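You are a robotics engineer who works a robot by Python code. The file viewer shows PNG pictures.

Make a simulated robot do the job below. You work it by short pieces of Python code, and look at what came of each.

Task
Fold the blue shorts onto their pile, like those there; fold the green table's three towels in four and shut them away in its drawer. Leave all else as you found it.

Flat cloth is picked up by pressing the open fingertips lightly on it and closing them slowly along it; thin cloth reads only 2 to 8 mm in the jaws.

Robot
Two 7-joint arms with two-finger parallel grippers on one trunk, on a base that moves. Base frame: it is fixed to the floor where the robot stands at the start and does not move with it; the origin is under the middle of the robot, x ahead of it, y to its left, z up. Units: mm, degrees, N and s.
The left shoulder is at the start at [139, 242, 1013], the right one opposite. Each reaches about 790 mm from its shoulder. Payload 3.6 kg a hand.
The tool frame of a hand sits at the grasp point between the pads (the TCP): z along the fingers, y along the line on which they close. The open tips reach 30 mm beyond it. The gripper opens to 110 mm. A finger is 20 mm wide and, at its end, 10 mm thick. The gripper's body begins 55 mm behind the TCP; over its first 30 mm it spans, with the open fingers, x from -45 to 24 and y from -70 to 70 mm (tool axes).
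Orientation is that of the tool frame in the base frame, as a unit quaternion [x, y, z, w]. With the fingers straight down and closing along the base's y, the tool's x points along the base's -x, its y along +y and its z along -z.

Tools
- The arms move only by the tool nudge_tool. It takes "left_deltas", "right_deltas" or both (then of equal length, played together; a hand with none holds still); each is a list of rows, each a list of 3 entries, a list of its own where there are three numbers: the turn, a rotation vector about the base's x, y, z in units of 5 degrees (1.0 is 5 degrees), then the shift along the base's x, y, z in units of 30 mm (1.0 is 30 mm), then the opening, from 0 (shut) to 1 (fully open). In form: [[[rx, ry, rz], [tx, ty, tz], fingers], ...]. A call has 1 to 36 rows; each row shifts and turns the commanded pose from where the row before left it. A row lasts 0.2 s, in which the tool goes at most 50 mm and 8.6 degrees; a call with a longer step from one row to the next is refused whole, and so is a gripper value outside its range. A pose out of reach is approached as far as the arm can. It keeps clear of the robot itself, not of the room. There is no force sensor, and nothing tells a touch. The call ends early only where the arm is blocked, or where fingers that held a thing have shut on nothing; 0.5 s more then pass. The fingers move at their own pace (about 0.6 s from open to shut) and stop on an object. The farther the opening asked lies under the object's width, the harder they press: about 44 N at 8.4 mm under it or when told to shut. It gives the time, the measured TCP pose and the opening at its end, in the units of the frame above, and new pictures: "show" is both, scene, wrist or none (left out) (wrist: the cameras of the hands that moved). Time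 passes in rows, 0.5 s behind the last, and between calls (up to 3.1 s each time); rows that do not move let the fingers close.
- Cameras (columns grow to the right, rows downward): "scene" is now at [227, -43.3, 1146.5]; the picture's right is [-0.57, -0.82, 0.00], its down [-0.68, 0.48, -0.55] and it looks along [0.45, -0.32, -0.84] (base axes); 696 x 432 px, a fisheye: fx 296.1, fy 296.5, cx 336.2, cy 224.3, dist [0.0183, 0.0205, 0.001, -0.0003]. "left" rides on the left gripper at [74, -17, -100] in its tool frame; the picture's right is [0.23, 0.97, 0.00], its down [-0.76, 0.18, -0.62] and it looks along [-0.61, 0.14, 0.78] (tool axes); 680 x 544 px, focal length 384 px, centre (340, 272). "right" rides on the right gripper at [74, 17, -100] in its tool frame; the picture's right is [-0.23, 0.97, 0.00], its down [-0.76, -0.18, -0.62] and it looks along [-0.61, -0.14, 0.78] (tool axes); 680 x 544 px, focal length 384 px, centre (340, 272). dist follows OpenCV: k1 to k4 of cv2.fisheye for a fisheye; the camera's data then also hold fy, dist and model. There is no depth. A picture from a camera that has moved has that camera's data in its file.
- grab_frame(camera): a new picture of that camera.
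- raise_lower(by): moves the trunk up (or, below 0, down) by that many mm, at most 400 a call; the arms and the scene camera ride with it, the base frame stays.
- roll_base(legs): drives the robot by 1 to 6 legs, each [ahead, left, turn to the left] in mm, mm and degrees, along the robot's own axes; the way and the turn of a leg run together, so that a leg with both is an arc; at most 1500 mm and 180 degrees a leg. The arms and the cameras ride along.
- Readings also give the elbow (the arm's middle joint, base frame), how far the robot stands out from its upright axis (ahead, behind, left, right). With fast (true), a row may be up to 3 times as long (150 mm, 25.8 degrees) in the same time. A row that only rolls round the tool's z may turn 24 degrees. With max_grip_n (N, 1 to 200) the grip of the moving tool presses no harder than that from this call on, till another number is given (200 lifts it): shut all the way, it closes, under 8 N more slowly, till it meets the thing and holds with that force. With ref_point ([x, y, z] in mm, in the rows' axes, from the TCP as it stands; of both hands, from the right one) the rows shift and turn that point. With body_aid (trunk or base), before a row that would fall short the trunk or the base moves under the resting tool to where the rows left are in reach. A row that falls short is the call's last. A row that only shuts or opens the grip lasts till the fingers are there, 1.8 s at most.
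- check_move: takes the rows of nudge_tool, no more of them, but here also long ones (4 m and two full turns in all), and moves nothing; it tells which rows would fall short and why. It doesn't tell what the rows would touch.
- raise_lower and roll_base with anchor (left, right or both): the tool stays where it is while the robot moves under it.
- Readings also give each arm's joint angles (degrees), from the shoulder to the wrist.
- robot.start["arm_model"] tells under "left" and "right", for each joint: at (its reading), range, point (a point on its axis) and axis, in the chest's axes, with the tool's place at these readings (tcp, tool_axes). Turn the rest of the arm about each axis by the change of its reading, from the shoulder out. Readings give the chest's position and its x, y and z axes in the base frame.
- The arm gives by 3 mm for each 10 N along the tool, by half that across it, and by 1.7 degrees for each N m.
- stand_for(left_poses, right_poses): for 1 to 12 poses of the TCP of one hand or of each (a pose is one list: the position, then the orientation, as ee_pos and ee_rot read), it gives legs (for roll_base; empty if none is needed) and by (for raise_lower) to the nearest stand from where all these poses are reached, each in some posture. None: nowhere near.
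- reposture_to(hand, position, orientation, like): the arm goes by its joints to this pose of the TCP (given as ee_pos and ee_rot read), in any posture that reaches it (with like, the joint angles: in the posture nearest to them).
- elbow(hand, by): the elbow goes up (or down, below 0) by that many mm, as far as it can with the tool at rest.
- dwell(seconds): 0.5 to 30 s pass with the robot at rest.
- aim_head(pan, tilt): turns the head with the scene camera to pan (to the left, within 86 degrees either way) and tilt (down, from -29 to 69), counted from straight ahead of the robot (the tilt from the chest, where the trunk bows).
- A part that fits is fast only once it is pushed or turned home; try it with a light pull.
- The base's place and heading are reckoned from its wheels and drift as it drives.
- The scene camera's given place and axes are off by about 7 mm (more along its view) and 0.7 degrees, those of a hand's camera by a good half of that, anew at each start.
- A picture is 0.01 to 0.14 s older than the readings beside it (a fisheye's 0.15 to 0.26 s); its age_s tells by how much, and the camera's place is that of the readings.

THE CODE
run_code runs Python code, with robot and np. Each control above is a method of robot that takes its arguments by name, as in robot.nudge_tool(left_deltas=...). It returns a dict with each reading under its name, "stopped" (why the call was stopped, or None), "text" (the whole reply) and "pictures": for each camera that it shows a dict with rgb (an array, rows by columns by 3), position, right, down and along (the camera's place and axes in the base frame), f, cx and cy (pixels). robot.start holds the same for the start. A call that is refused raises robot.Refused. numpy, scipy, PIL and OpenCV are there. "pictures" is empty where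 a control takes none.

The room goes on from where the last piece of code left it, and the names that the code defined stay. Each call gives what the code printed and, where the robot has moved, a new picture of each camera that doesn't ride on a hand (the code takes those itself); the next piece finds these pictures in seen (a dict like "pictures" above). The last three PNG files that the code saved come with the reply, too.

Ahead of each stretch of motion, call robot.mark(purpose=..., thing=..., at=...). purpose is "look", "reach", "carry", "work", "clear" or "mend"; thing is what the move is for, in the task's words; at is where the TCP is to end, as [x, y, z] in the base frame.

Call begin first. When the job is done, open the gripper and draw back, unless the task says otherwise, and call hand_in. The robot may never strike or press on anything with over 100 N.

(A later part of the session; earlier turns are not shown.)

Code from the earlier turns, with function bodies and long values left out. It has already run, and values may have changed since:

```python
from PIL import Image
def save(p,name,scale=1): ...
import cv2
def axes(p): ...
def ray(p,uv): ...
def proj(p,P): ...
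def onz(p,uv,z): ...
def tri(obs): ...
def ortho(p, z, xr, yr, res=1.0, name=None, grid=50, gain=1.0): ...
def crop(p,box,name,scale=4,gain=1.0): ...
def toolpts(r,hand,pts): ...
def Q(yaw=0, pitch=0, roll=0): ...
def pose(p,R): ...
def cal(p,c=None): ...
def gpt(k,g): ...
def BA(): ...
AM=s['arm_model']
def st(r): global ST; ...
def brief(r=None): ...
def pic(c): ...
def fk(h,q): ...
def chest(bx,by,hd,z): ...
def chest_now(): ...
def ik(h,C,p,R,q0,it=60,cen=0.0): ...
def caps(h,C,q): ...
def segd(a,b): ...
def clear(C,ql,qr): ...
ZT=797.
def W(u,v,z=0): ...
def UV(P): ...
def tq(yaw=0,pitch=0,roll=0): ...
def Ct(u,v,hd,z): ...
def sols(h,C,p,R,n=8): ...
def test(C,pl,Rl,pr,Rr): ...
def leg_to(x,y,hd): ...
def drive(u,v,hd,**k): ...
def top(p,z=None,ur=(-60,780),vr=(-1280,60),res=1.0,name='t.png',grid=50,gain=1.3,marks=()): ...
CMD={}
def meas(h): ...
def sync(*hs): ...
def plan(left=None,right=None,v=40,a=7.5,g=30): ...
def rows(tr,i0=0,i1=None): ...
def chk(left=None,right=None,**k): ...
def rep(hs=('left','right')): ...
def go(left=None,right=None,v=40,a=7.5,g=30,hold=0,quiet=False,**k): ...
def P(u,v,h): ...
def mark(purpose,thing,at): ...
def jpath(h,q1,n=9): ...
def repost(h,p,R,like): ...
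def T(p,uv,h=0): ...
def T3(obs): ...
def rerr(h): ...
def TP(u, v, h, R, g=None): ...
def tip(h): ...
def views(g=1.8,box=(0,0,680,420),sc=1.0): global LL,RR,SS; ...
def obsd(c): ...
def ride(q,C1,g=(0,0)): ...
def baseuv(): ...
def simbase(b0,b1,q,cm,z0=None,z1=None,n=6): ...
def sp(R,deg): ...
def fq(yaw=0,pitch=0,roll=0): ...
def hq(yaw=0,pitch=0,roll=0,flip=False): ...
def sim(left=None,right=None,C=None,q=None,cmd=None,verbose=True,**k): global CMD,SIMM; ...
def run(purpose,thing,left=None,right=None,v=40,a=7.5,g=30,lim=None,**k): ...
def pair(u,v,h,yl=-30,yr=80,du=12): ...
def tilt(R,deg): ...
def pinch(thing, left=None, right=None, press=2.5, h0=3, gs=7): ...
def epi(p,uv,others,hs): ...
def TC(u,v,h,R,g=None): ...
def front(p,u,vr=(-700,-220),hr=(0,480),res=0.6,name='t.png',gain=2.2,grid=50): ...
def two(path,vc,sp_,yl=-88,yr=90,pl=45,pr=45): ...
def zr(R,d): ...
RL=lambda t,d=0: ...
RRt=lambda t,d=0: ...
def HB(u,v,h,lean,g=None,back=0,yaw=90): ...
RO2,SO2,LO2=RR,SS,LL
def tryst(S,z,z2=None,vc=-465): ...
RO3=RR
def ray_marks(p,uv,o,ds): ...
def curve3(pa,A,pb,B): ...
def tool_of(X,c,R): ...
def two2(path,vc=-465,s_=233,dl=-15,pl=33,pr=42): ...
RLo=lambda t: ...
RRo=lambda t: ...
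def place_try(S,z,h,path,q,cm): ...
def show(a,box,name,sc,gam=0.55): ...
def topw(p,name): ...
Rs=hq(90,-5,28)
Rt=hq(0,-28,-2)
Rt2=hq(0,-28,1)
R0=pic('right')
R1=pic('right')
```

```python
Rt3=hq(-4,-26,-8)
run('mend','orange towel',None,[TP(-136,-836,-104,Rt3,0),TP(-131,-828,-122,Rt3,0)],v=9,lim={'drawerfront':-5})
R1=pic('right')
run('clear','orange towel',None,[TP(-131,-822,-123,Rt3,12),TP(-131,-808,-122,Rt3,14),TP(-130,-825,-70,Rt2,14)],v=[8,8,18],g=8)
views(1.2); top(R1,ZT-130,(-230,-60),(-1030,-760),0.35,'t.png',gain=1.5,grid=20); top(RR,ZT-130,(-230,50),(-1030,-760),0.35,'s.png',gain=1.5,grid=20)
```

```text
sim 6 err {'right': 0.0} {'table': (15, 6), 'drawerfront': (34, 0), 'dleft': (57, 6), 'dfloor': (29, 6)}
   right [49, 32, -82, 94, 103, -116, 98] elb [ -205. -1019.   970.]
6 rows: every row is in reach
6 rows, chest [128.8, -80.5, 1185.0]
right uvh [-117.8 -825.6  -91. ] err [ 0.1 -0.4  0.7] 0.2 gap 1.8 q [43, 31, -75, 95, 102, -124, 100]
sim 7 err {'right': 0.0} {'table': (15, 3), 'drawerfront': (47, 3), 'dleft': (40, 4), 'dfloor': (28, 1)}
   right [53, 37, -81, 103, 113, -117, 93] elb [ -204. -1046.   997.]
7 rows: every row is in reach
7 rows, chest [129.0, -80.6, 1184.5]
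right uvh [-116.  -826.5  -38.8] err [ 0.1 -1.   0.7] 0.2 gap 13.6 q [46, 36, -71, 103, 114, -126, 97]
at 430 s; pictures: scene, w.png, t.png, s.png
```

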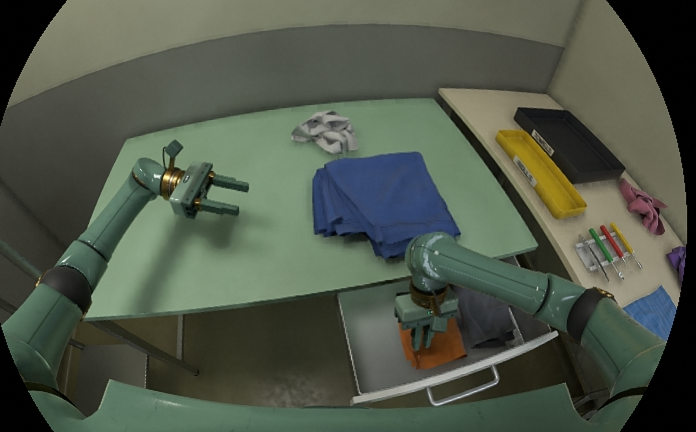

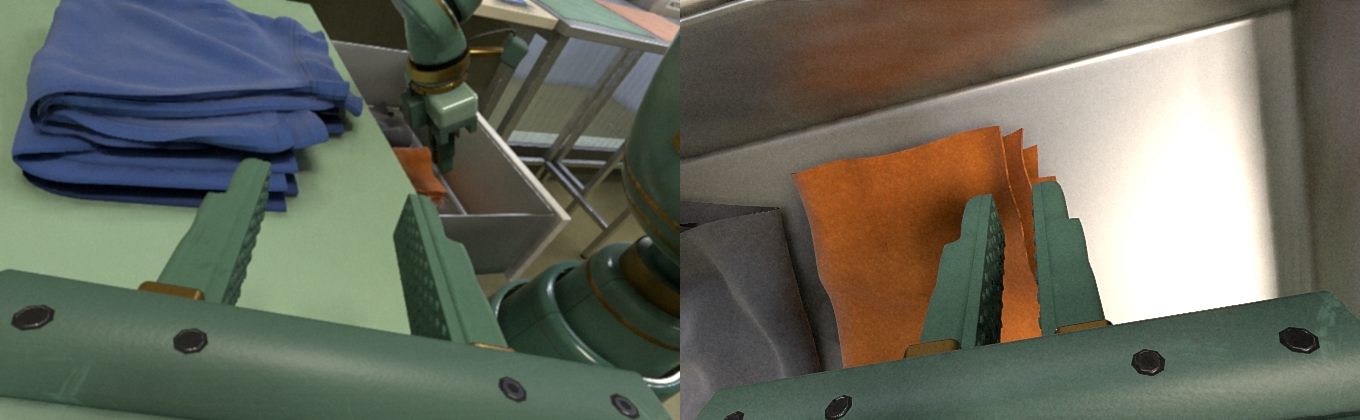

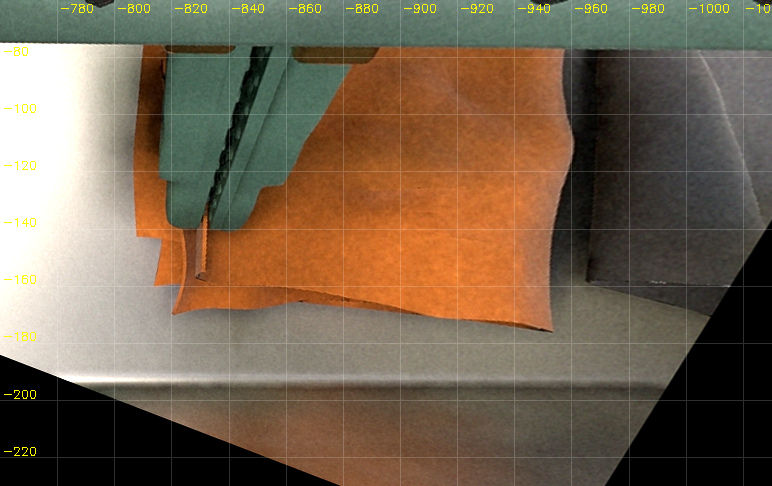

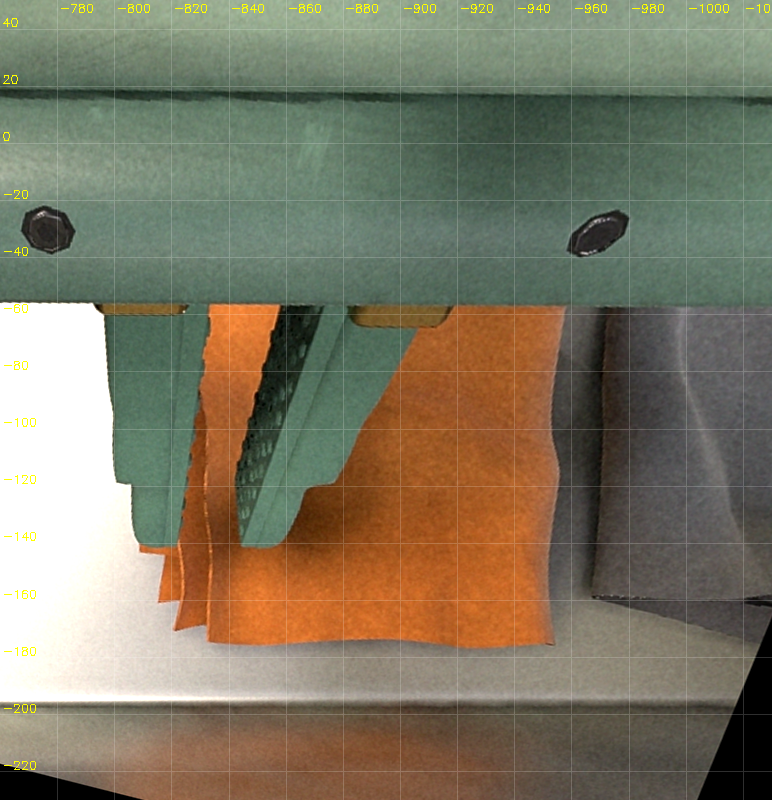

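```python
Rt4=hq(0,-12,0)
run('work','orange towel',None,[TP(-100,-846,-112,Rt4,14),TP(-98,-846,-132,Rt4,14),TP(-98,-863,-132,Rt4,14)],v=[18,8,8])
run('clear','orange towel',None,[TP(-98,-866,-85,Rt4,16),TC(-80,-930,110,hq(5,0,5),26),TC(20,-1010,260,hq(10,25),34)],v=[20,36,42])
views(1.2); top(SS,ZT-125,(-230,50),(-1140,-680),0.45,'t.png',gain=1.6,grid=50); crop(SS,(380,265,540,385),'s.png',7,1.6)
```

```text
sim 8 err {'right': 0.0} {'table': (20, 6), 'drawerfront': (32, 6), 'dleft': (72, 0), 'dfloor': (18, 6)}
   right [39, 40, -70, 100, 84, -103, 78] elb [ -256. -1051.   967.]
8 rows: every row is in reach
8 rows, chest [129.0, -80.6, 1184.5]
right uvh [ -91.2 -864.2 -101.2] err [ 0.7 -1.2 -0. ] 0.3 gap 13.8 q [35, 39, -63, 100, 84, -108, 77]
sim 13 err {'right': 0.0} {'table': (20, 0), 'drawerfront': (32, 0), 'dleft': (100, 0), 'dfloor': (18, 0)}
   right [71, 73, -44, 121, 118, -107, 57] elb [ -308. -1155.  1150.]
13 rows: every row is in reach
13 rows, chest [128.9, -80.6, 1184.5]
right uvh [    8.3 -1013.3   287.3] err [ 0.6 -1.1  0.6] 0.4 gap 33.6 q [62, 69, -31, 121, 119, -114, 60]
at 435 s; pictures: scene, w.png, t.png, s.png
```

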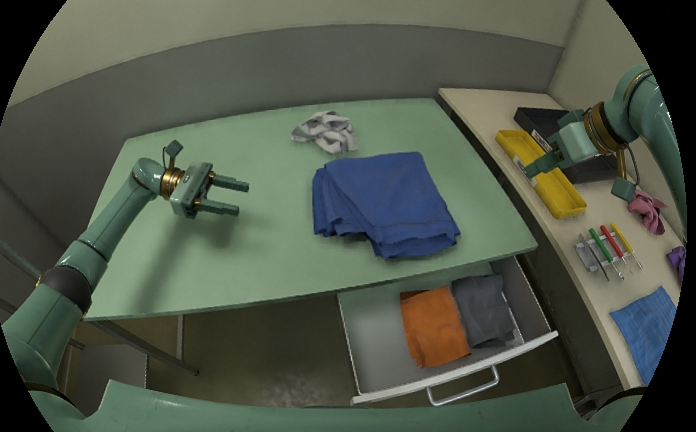

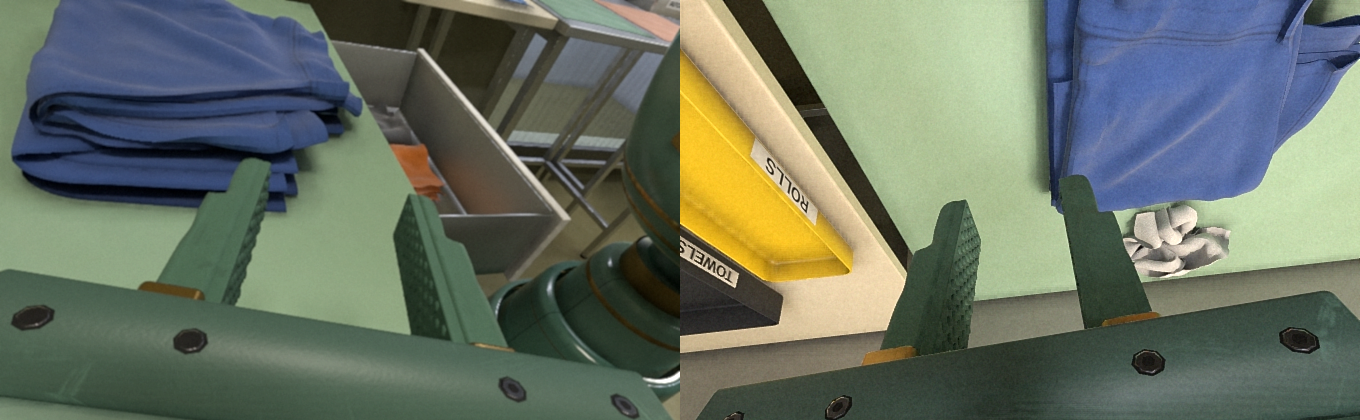

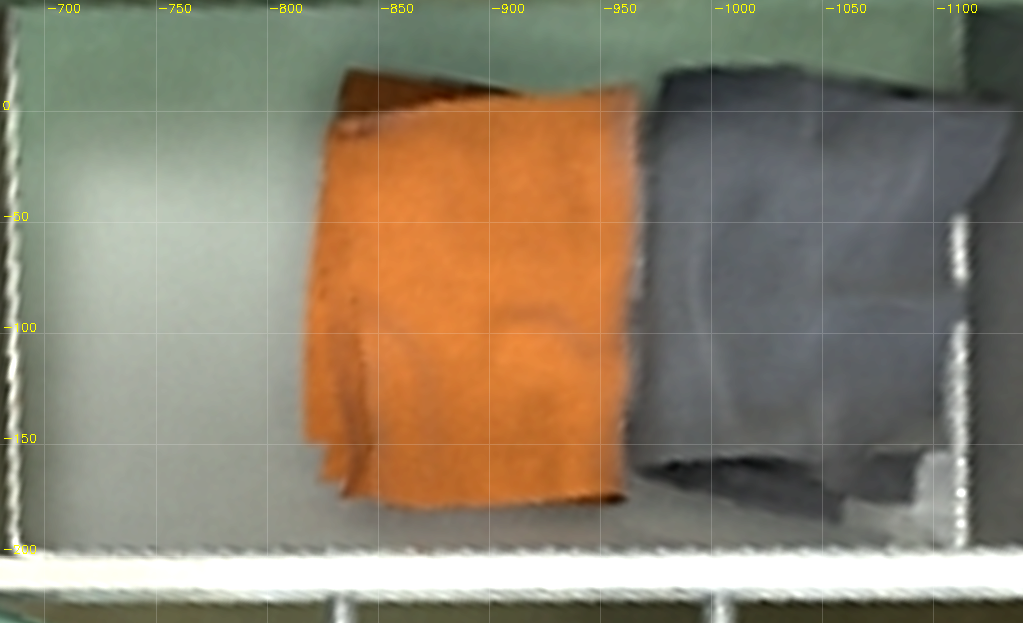

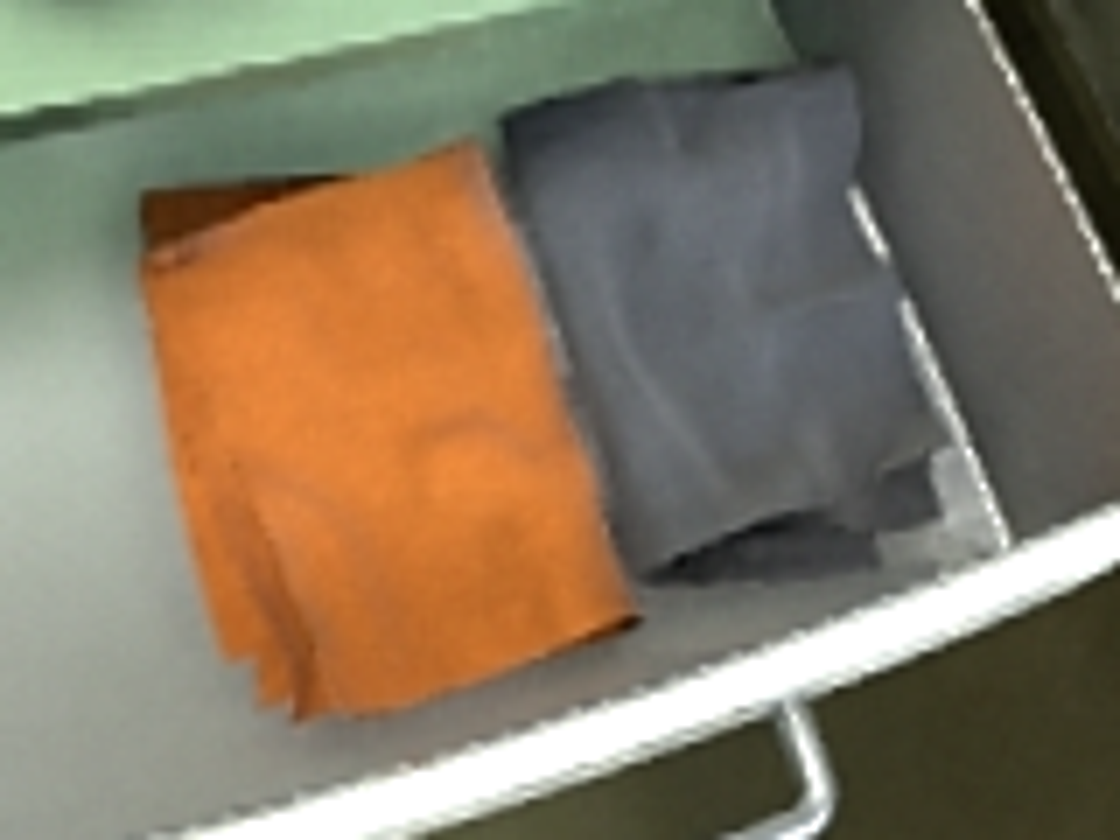

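```python
print(T3([(RO3,(601.8,143.8)),(RO2,(289.4,148))]),T3([(RO3,(651.8,53.3)),(RO2,(297.5,117.5))]),T3([(RO3,(639,159)),(RO2,(302.5,162.5))]))
mark('reach','white towel',P(400,-810,110))
r=drive(-350,-585,12); sync(); print(r['stopped'],baseuv(),tip('left'),tip('right'),UV(np.array(ST['left_elbow'])))
r=st(robot.aim_head(pan=-5,tilt=40)); sync(); RW1=pic('right')
run('reach','white towel',None,[TC(395,-812,125,hq(12,40),36)],v=38)
views(1.0); RW2=RR; crop(RR,(100,0,640,330),'c1.png',2.4,1.0); crop(RW1,(200,60,460,260),'c2.png',4,1.0)
```

```text
(array([ 454.4, -801.7,   33.6]), [1.9, 1.9]) (array([ 413.3, -805.5,   12.1]), [1.4, 1.4]) (array([ 461.9, -774.8,   43.2]), [1.2, 1.2])
leg [35.9 11.5 22.5] want [111.7 -59.9] 17.5 got [107.8, -63.7, 18.0]
None (np.float64(-354.23196679314117), np.float64(-588.4575122316504), 12.5) [ 115.1 -296.5  120.9] [ 187.  -803.8  256.2] [-194.183852   -118.83539717 1001.        ]
sim 7 err {'right': 0.0} {'stand': (60, 7), 'table': (101, 7)}
   right [54, 43, -33, 81, 65, -79, 41] elb [  -0. -961. 1032.]
7 rows: every row is in reach
7 rows, chest [161.7, -43.6, 1184.3]
right uvh [ 376.2 -815.4  147. ] err [-0.3  0.5 -0.6] 0.3 gap 36.6 q [53, 42, -30, 81, 64, -80, 40]
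at 440 s; pictures: scene, s.png, c1.png, c2.png
```

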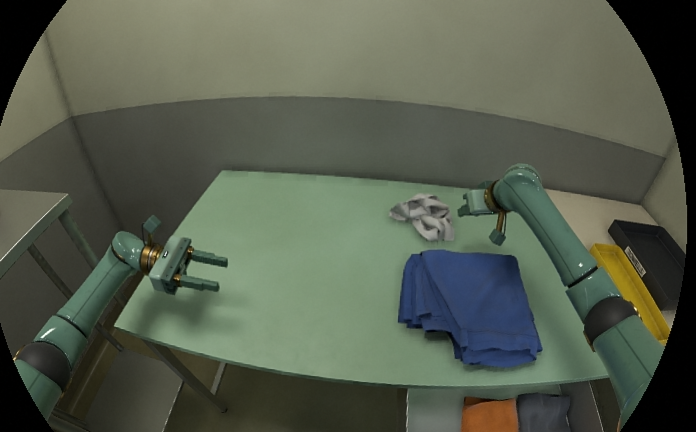

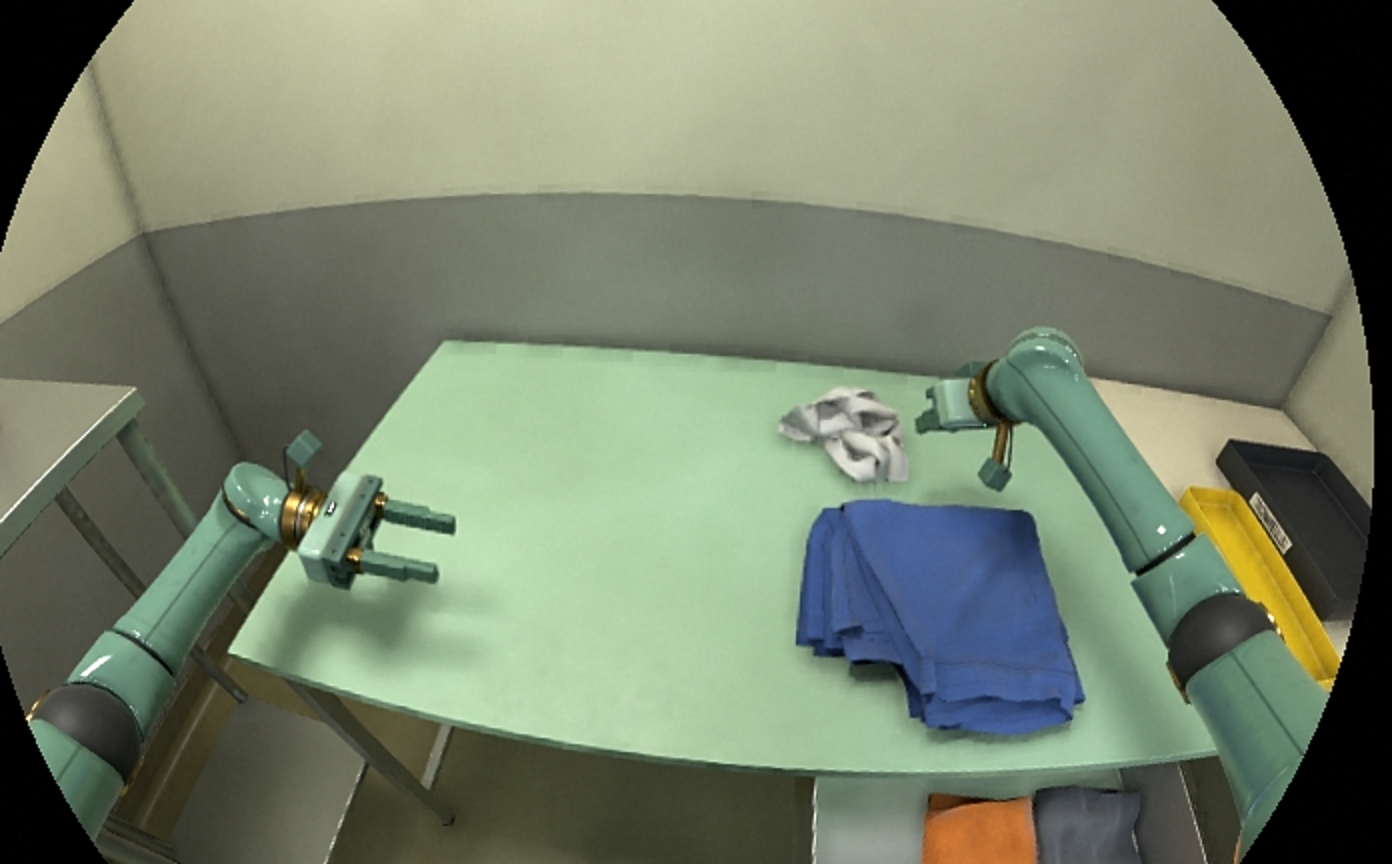

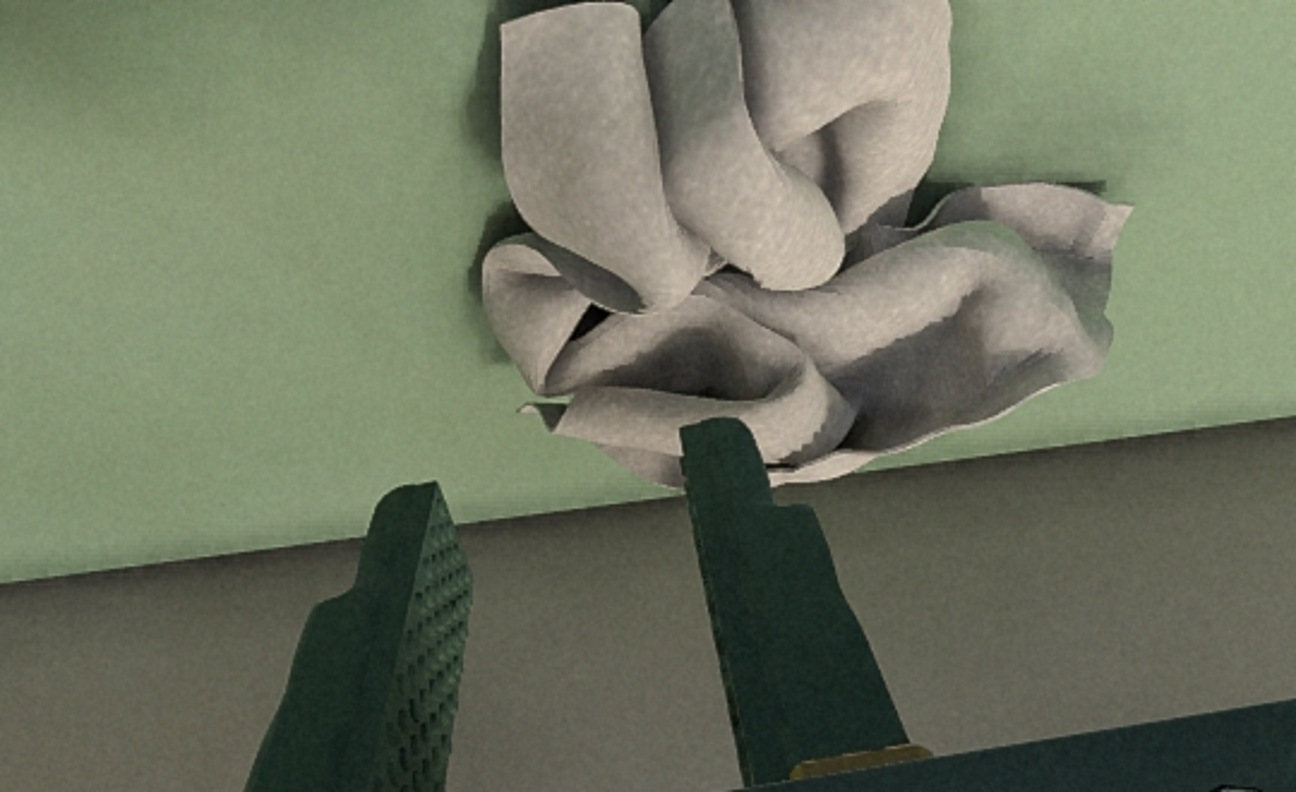

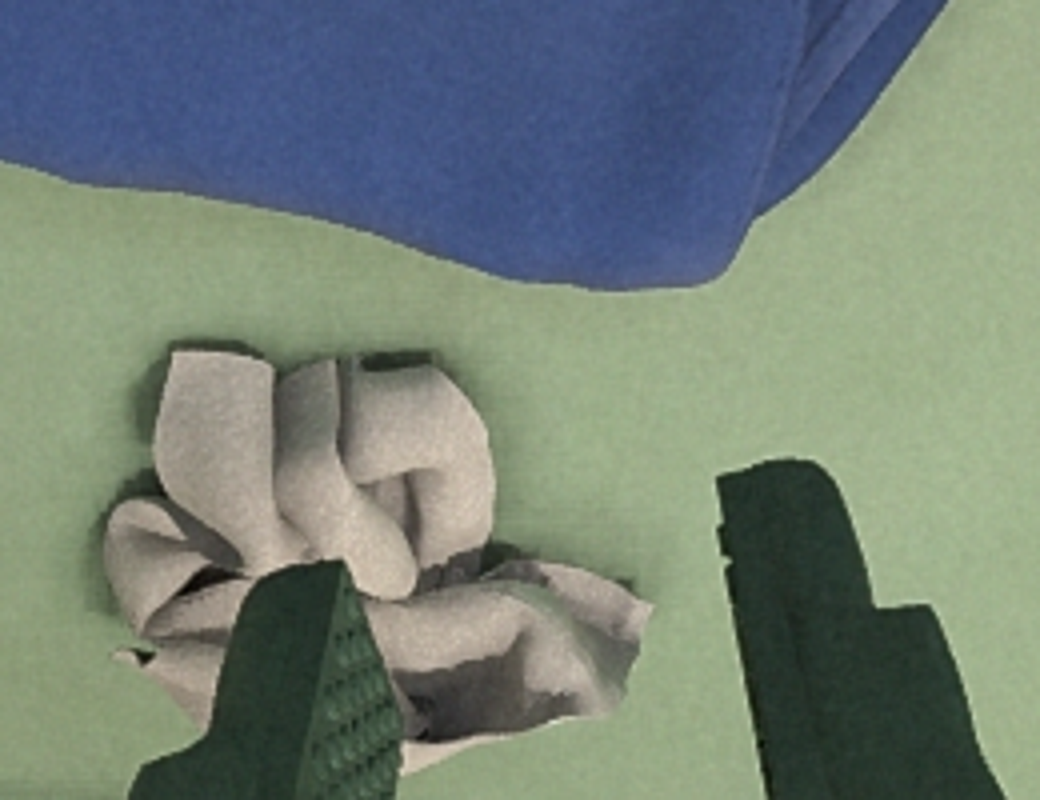

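```python
print(T3([(RW2,(100+502/2.4,22/2.4)),(RW1,(200+173/4,60+351/4)),(SS,(455,239.5))]),T3([(RW2,(100+636/2.4,8/2.4)),(RW1,(200+272/4,60+364/4))]))
q0={h:np.array(ST[h+'_joint angles']) for h in AM}
q1,C1=simbase(baseuv(),baseuv(),q0,CMD,None,1095)
Rg=hq(-15,20)
sim(None,[TP(420,-797,60,Rg,34),TP(425,-798,4,Rg)],C=C1,q=q1)
p_,R_,_=TP(425,-798,4,Rg); print('camera',UV(p_+R_.apply([74,17,-100]))-[0,0,ZT])
```

```text
(array([ 402. , -809. ,   19.4]), [2.3, 0.7, 1.6]) (array([ 452.6, -769.1,  -33.9]), [1.4, 1.4])
 base ([0, 0], (379, 306), {'stand': 60, 'bench': 211, 'table': 100, 'cab': 231, 'trays': 216, 'drawerfront': 240, 'dleft': 296, 'dright': 212, 'dfloor': 292}) ([0, 0], (379, 312), {'stand': 57, 'bench': 194, 'table': 100, 'cab': 234, 'trays': 203, 'drawerfront': 223, 'dleft': 274, 'dright': 191, 'dfloor': 270})
sim 6 err {'right': 0.0} {'stand': (57, 6), 'table': (66, 6)}
   right [75, 30, -41, 58, 70, -104, 72] elb [  84. -881.  973.]
camera [ 319.4496857  -752.11818346  103.59569313]
at 440 s; pictures: none, as the robot has not moved
```

```python
mark('reach','white towel',TP(420,-799,4,Rg)[0])
r=st(robot.raise_lower(by=-80,anchor='both')); sync(); print(r['stopped'],r['chest position'],UV(np.array(ST['left_elbow'])))
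run('reach','white towel',None,[TP(412,-801,62,Rg,36)],v=25)
views(1.0); RW3=RR; crop(RR,(100,0,640,330),'c1.png',2.4,1.0)
```

```text
None [189.3, -34.7, 1105.0] [-196.39827848  -87.57925673  931.1       ]
sim 5 err {'right': 0.0} {'stand': (60, 0), 'table': (101, 0)}
   right [76, 32, -39, 64, 76, -114, 78] elb [  81. -890.  995.]
5 rows: every row is in reach
5 rows, chest [189.3, -34.9, 1105.0]
right uvh [ 401.8 -798.6   91.8] err [-0.4 -0.2 -1.1] 0.4 gap 36.6 q [75, 31, -36, 64, 74, -116, 78]
at 443 s; pictures: scene, w.png, s.png, c1.png
```

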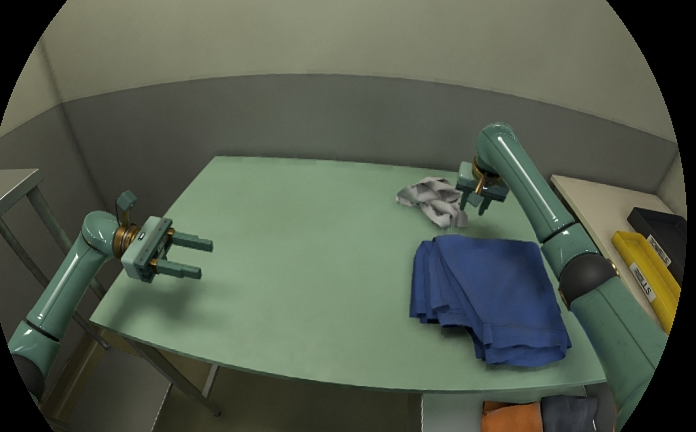

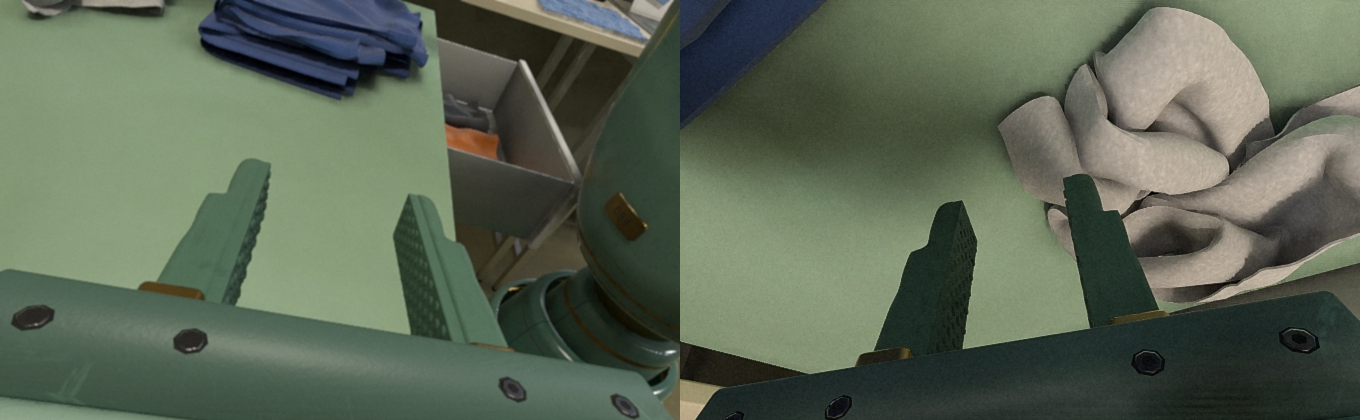

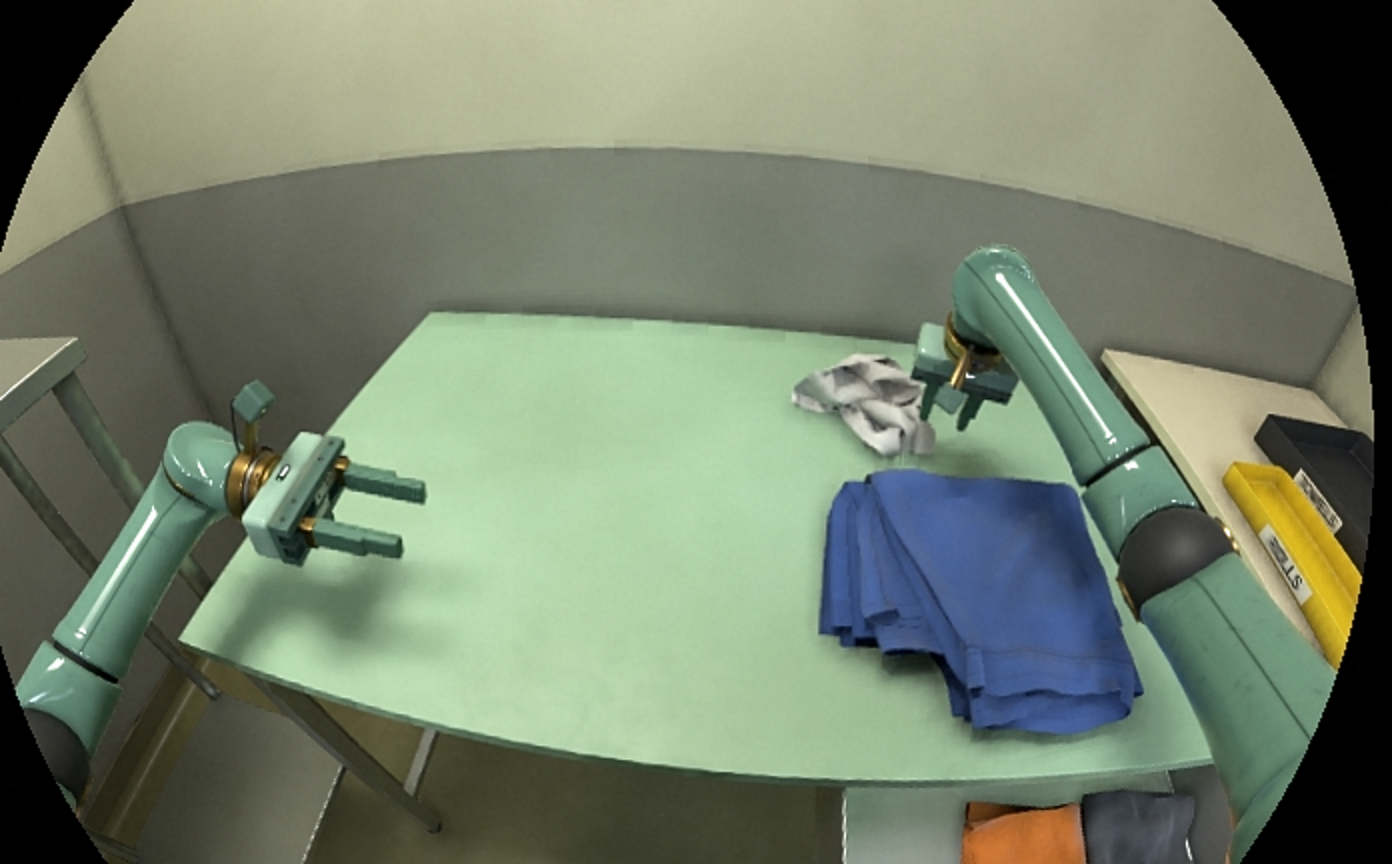

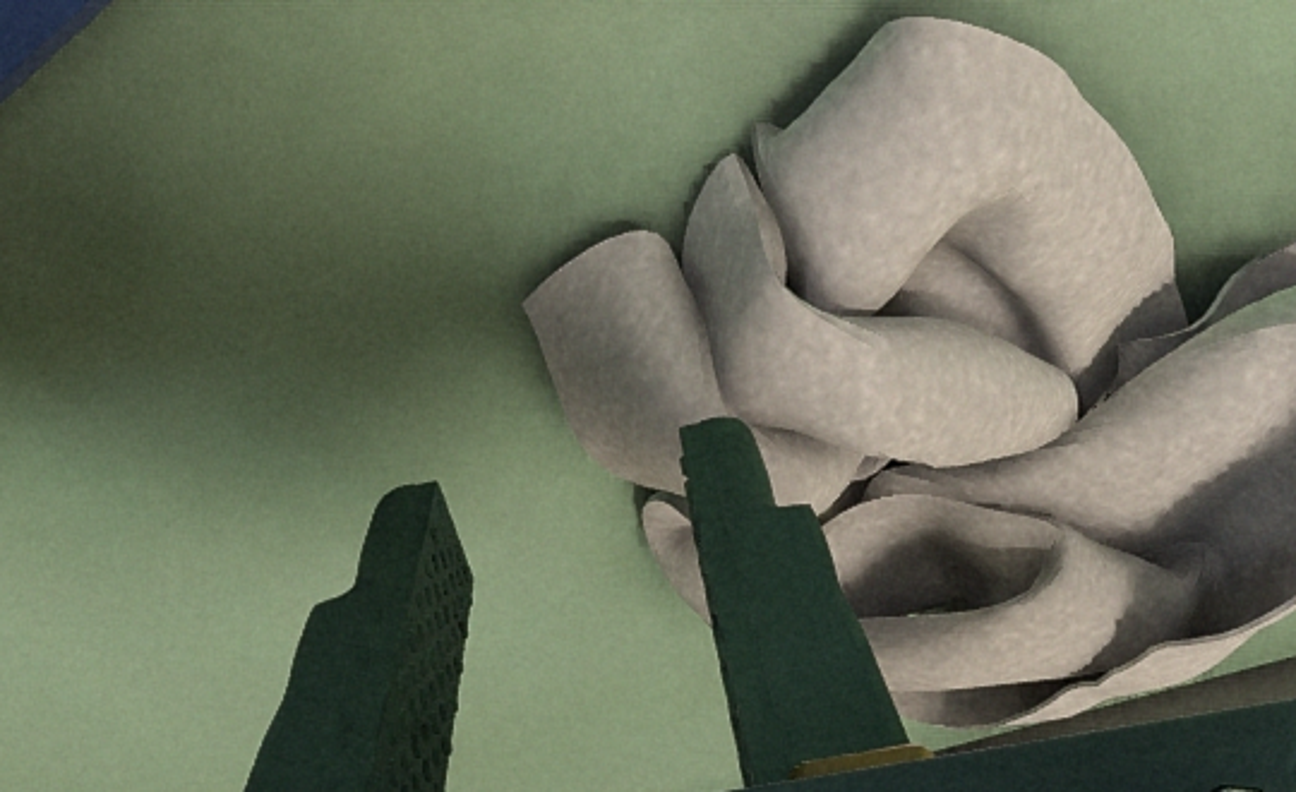

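```python
X,e=T3([(RW2,(100+502/2.4,22/2.4)),(RW3,(100+523/2.4,303/2.4)),(RW1,(200+173/4,60+351/4))]); print(X,e)
print(T(RW3,[(100+650/2.4,231/2.4),(100+690/2.4,300/2.4),(100+560/2.4,410/2.4)],X[2]+4))
top(RW3,ZT+X[2]+3,(370,490),(-850,-720),0.15,'t.png',gain=1.2,grid=10)
```

```text
[ 412.9 -807.4    8.7] [1.4, 0.4, 1.0]
[[ 408.7 -779.2]
 [ 425.7 -778.5]
 [ 436.7 -812.7]]
at 443 s; pictures: t.png
```

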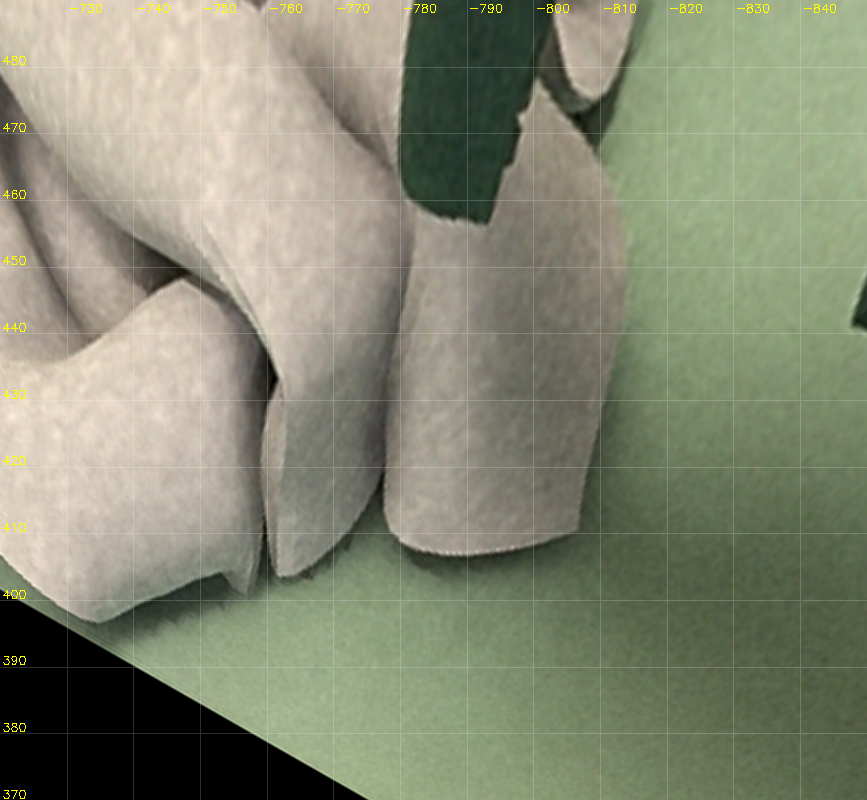

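```python
run('reach','white towel',None,[TP(421,-804,30,Rg,32),TP(424,-804,8,Rg,32)],v=[18,8])
t=tip('right'); print(t,rerr('right')); R0=pic('right')
mark('work','white towel',TP(426,-794,5,Rg)[0]); go(None,[TP(424,-803,min(t[2]-2.5,6),Rg,28),TP(426,-794,min(t[2]-2.5,6),Rg,0)],g=7,hold=1)
print(tip('right'),ST['right_finger_gap']); R1=pic('right')
if ST['right_finger_gap']>1: run('work','white towel',None,[TC(430,-790,70,Rg)],v=15)
print(ST['right_finger_gap'])
views(1.0); Image.fromarray(cv2.resize(np.concatenate([np.clip(np.asarray(p['rgb'])[40:320,180:520]*1.1,0,255).astype(np.uint8) for p in(R0,R1,RR)],1),None,fx=1.4,fy=1.4)).save('t.png')
```

```text
sim 5 err {'right': 0.0} {'stand': (60, 0), 'table': (70, 5)}
   right [74, 30, -40, 56, 69, -102, 70] elb [  80. -878.  981.]
5 rows: every row is in reach
5 rows, chest [189.4, -34.6, 1104.9]
right uvh [ 414.3 -801.9   38.1] err [ 0.1 -0.5 -0.8] 0.4 gap 31.7 q [73, 29, -37, 56, 67, -103, 70]
[ 424.  -804.6    7.2] [ 0.02  0.11 -0.41]
6 rows, chest [189.0, -34.4, 1105.0]
right uvh [ 415.9 -791.9   36.4] err [-0.3 -0.5  0.8] 0.3 gap 1.8 q [73, 28, -38, 55, 66, -103, 70]
[ 425.7 -794.6    5.5] 1.8
sim 5 err {'right': 0.0} {'stand': (60, 5), 'table': (67, 0)}
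   right [79, 28, -38, 56, 72, -112, 73] elb [  92. -865. 1007.]
5 rows: every row is in reach
5 rows, chest [189.4, -34.5, 1104.9]
right uvh [ 420.5 -787.3   96.5] err [ 0.2  0.1 -1.2] 0.3 gap 1.8 q [79, 27, -36, 56, 70, -113, 73]
1.8
at 448 s; pictures: scene, w.png, s.png, t.png
```

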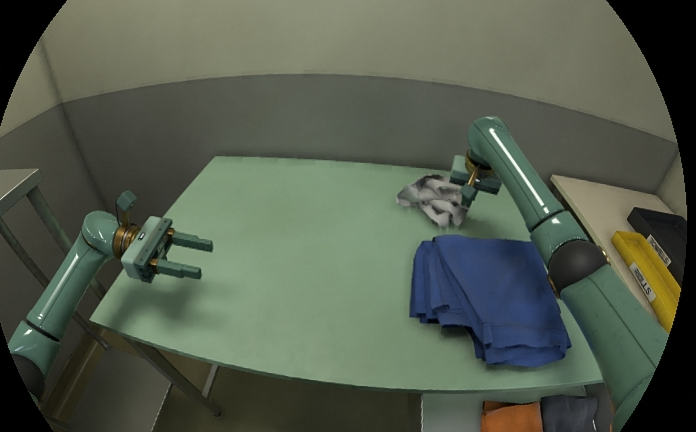

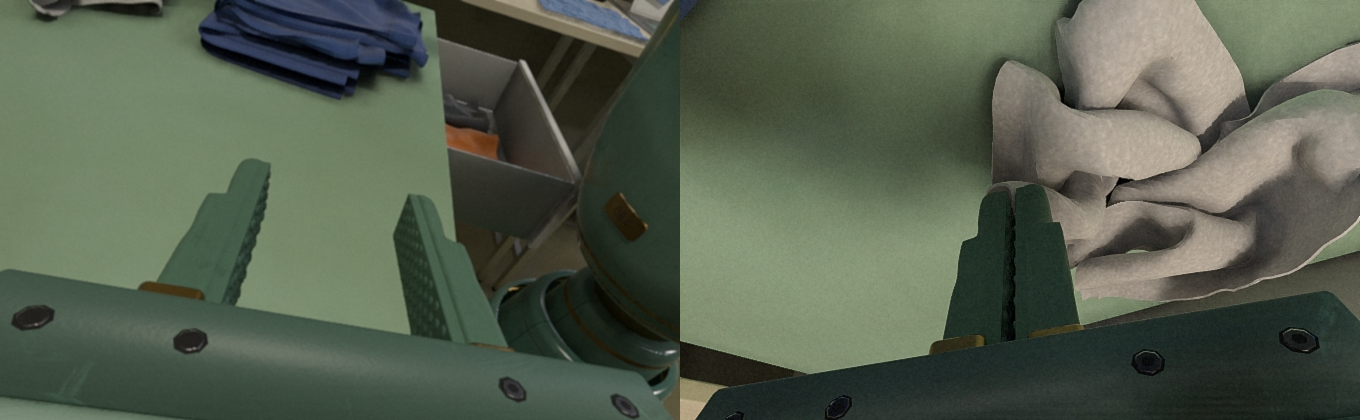

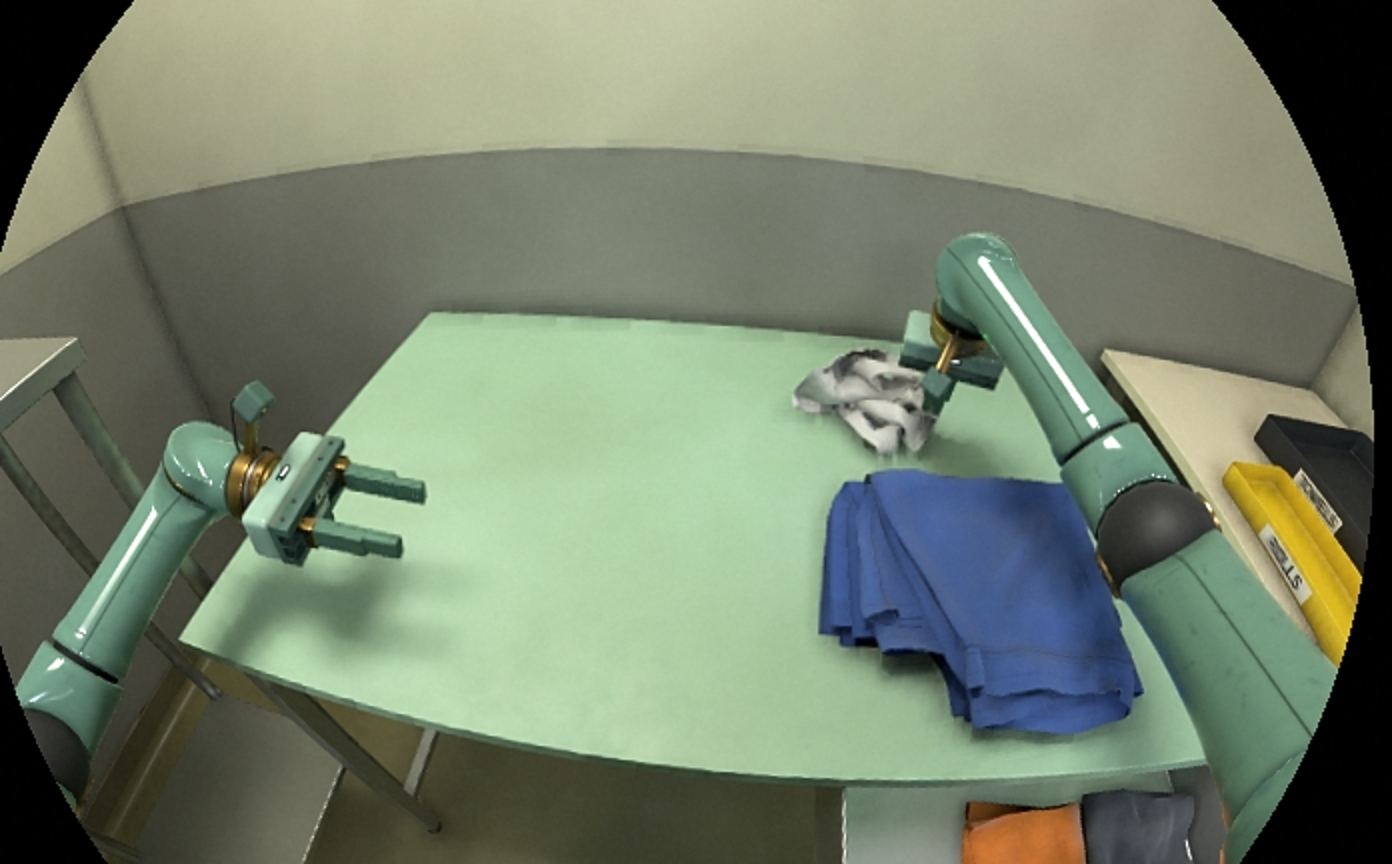

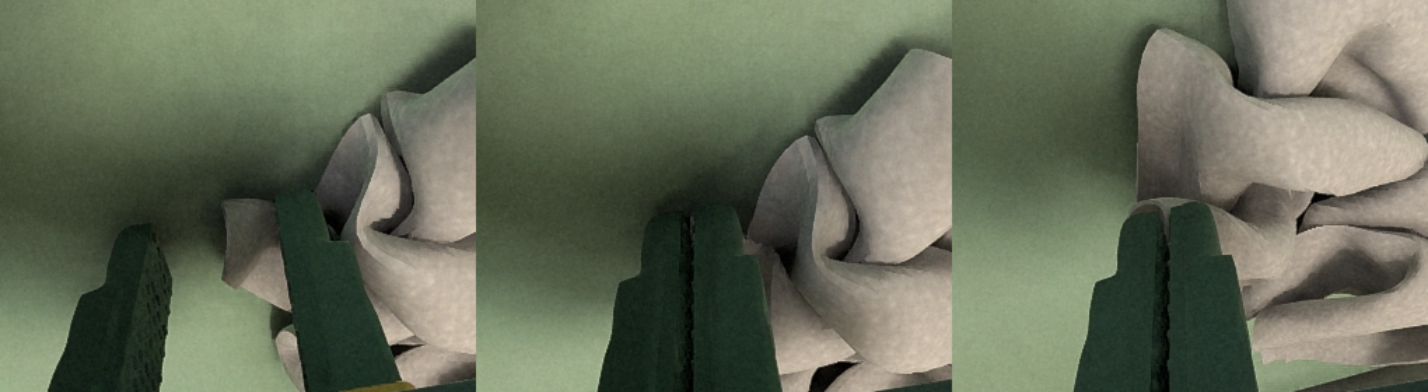

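```python
run('work','white towel',None,[TC(440,-770,240,hq(-8,38)),TC(420,-740,430,hq(5,55))],v=[28,36])
print(ST['right_finger_gap'])
mark('work','white towel',P(200,-600,500))
r=st(robot.raise_lower(by=80)); sync(); print(r['stopped'],r['chest position'],tip('left'),tip('right'),CMD['right'][2]); SW1=pic('scene')
run('work','white towel',[TC(135,-335,245,hq(-80,86,0,1),50),TC(150,-370,275,hq(-76,92,0,1),50)],[TC(330,-650,500,hq(35,48)),TC(220,-590,490,hq(60,35))],v=34)
print(ST['right_finger_gap'],UV(np.array(ST['left_elbow']))); views(1.1); crop(SW1,(330,20,560,260),'c1.png',3,1.2)
```

```text
sim 12 err {'right': 0.0} {'stand': (60, 12), 'table': (101, 12)}
   right [106, 32, -39, 76, 78, -116, 66] elb [ 101. -885. 1135.]
12 rows: every row is in reach
12 rows, chest [189.6, -34.4, 1104.5]
right uvh [ 396.3 -741.7  446.4] err [ 0.4  0.4 -0.5] 0.5 gap 1.8 q [103, 28, -31, 76, 74, -122, 65]
1.8
None [162.6, -43.3, 1184.1] [ 116.3 -297.1  199.1] [ 421.9 -739.9  499.7] 0.0
sim 8 err {'left': 0.0, 'right': 0.0} {'stand': (60, 0)}
   left [50, 37, -33, 86, -67, 77, -95] elb [-184. -122. 1003.]
   right [108, 28, -46, 83, 135, -132, 57] elb [  73. -869. 1248.]
8 rows: every row is in reach
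8 rows, chest [162.5, -43.5, 1183.1]
left uvh [ 141.9 -340.5  276. ] err [-0.9  0.9  2. ] 0.2 gap 49.9 q [50, 37, -32, 87, -67, 77, -94]
right uvh [ 210.5 -604.6  515. ] err [-1.   0.1  0.8] 0.4 gap 1.8 q [106, 26, -41, 82, 136, -139, 62]
1.8 [-185.52610192 -121.77875639 1002.9       ]
at 455 s; pictures: scene, w.png, s.png, c1.png
```

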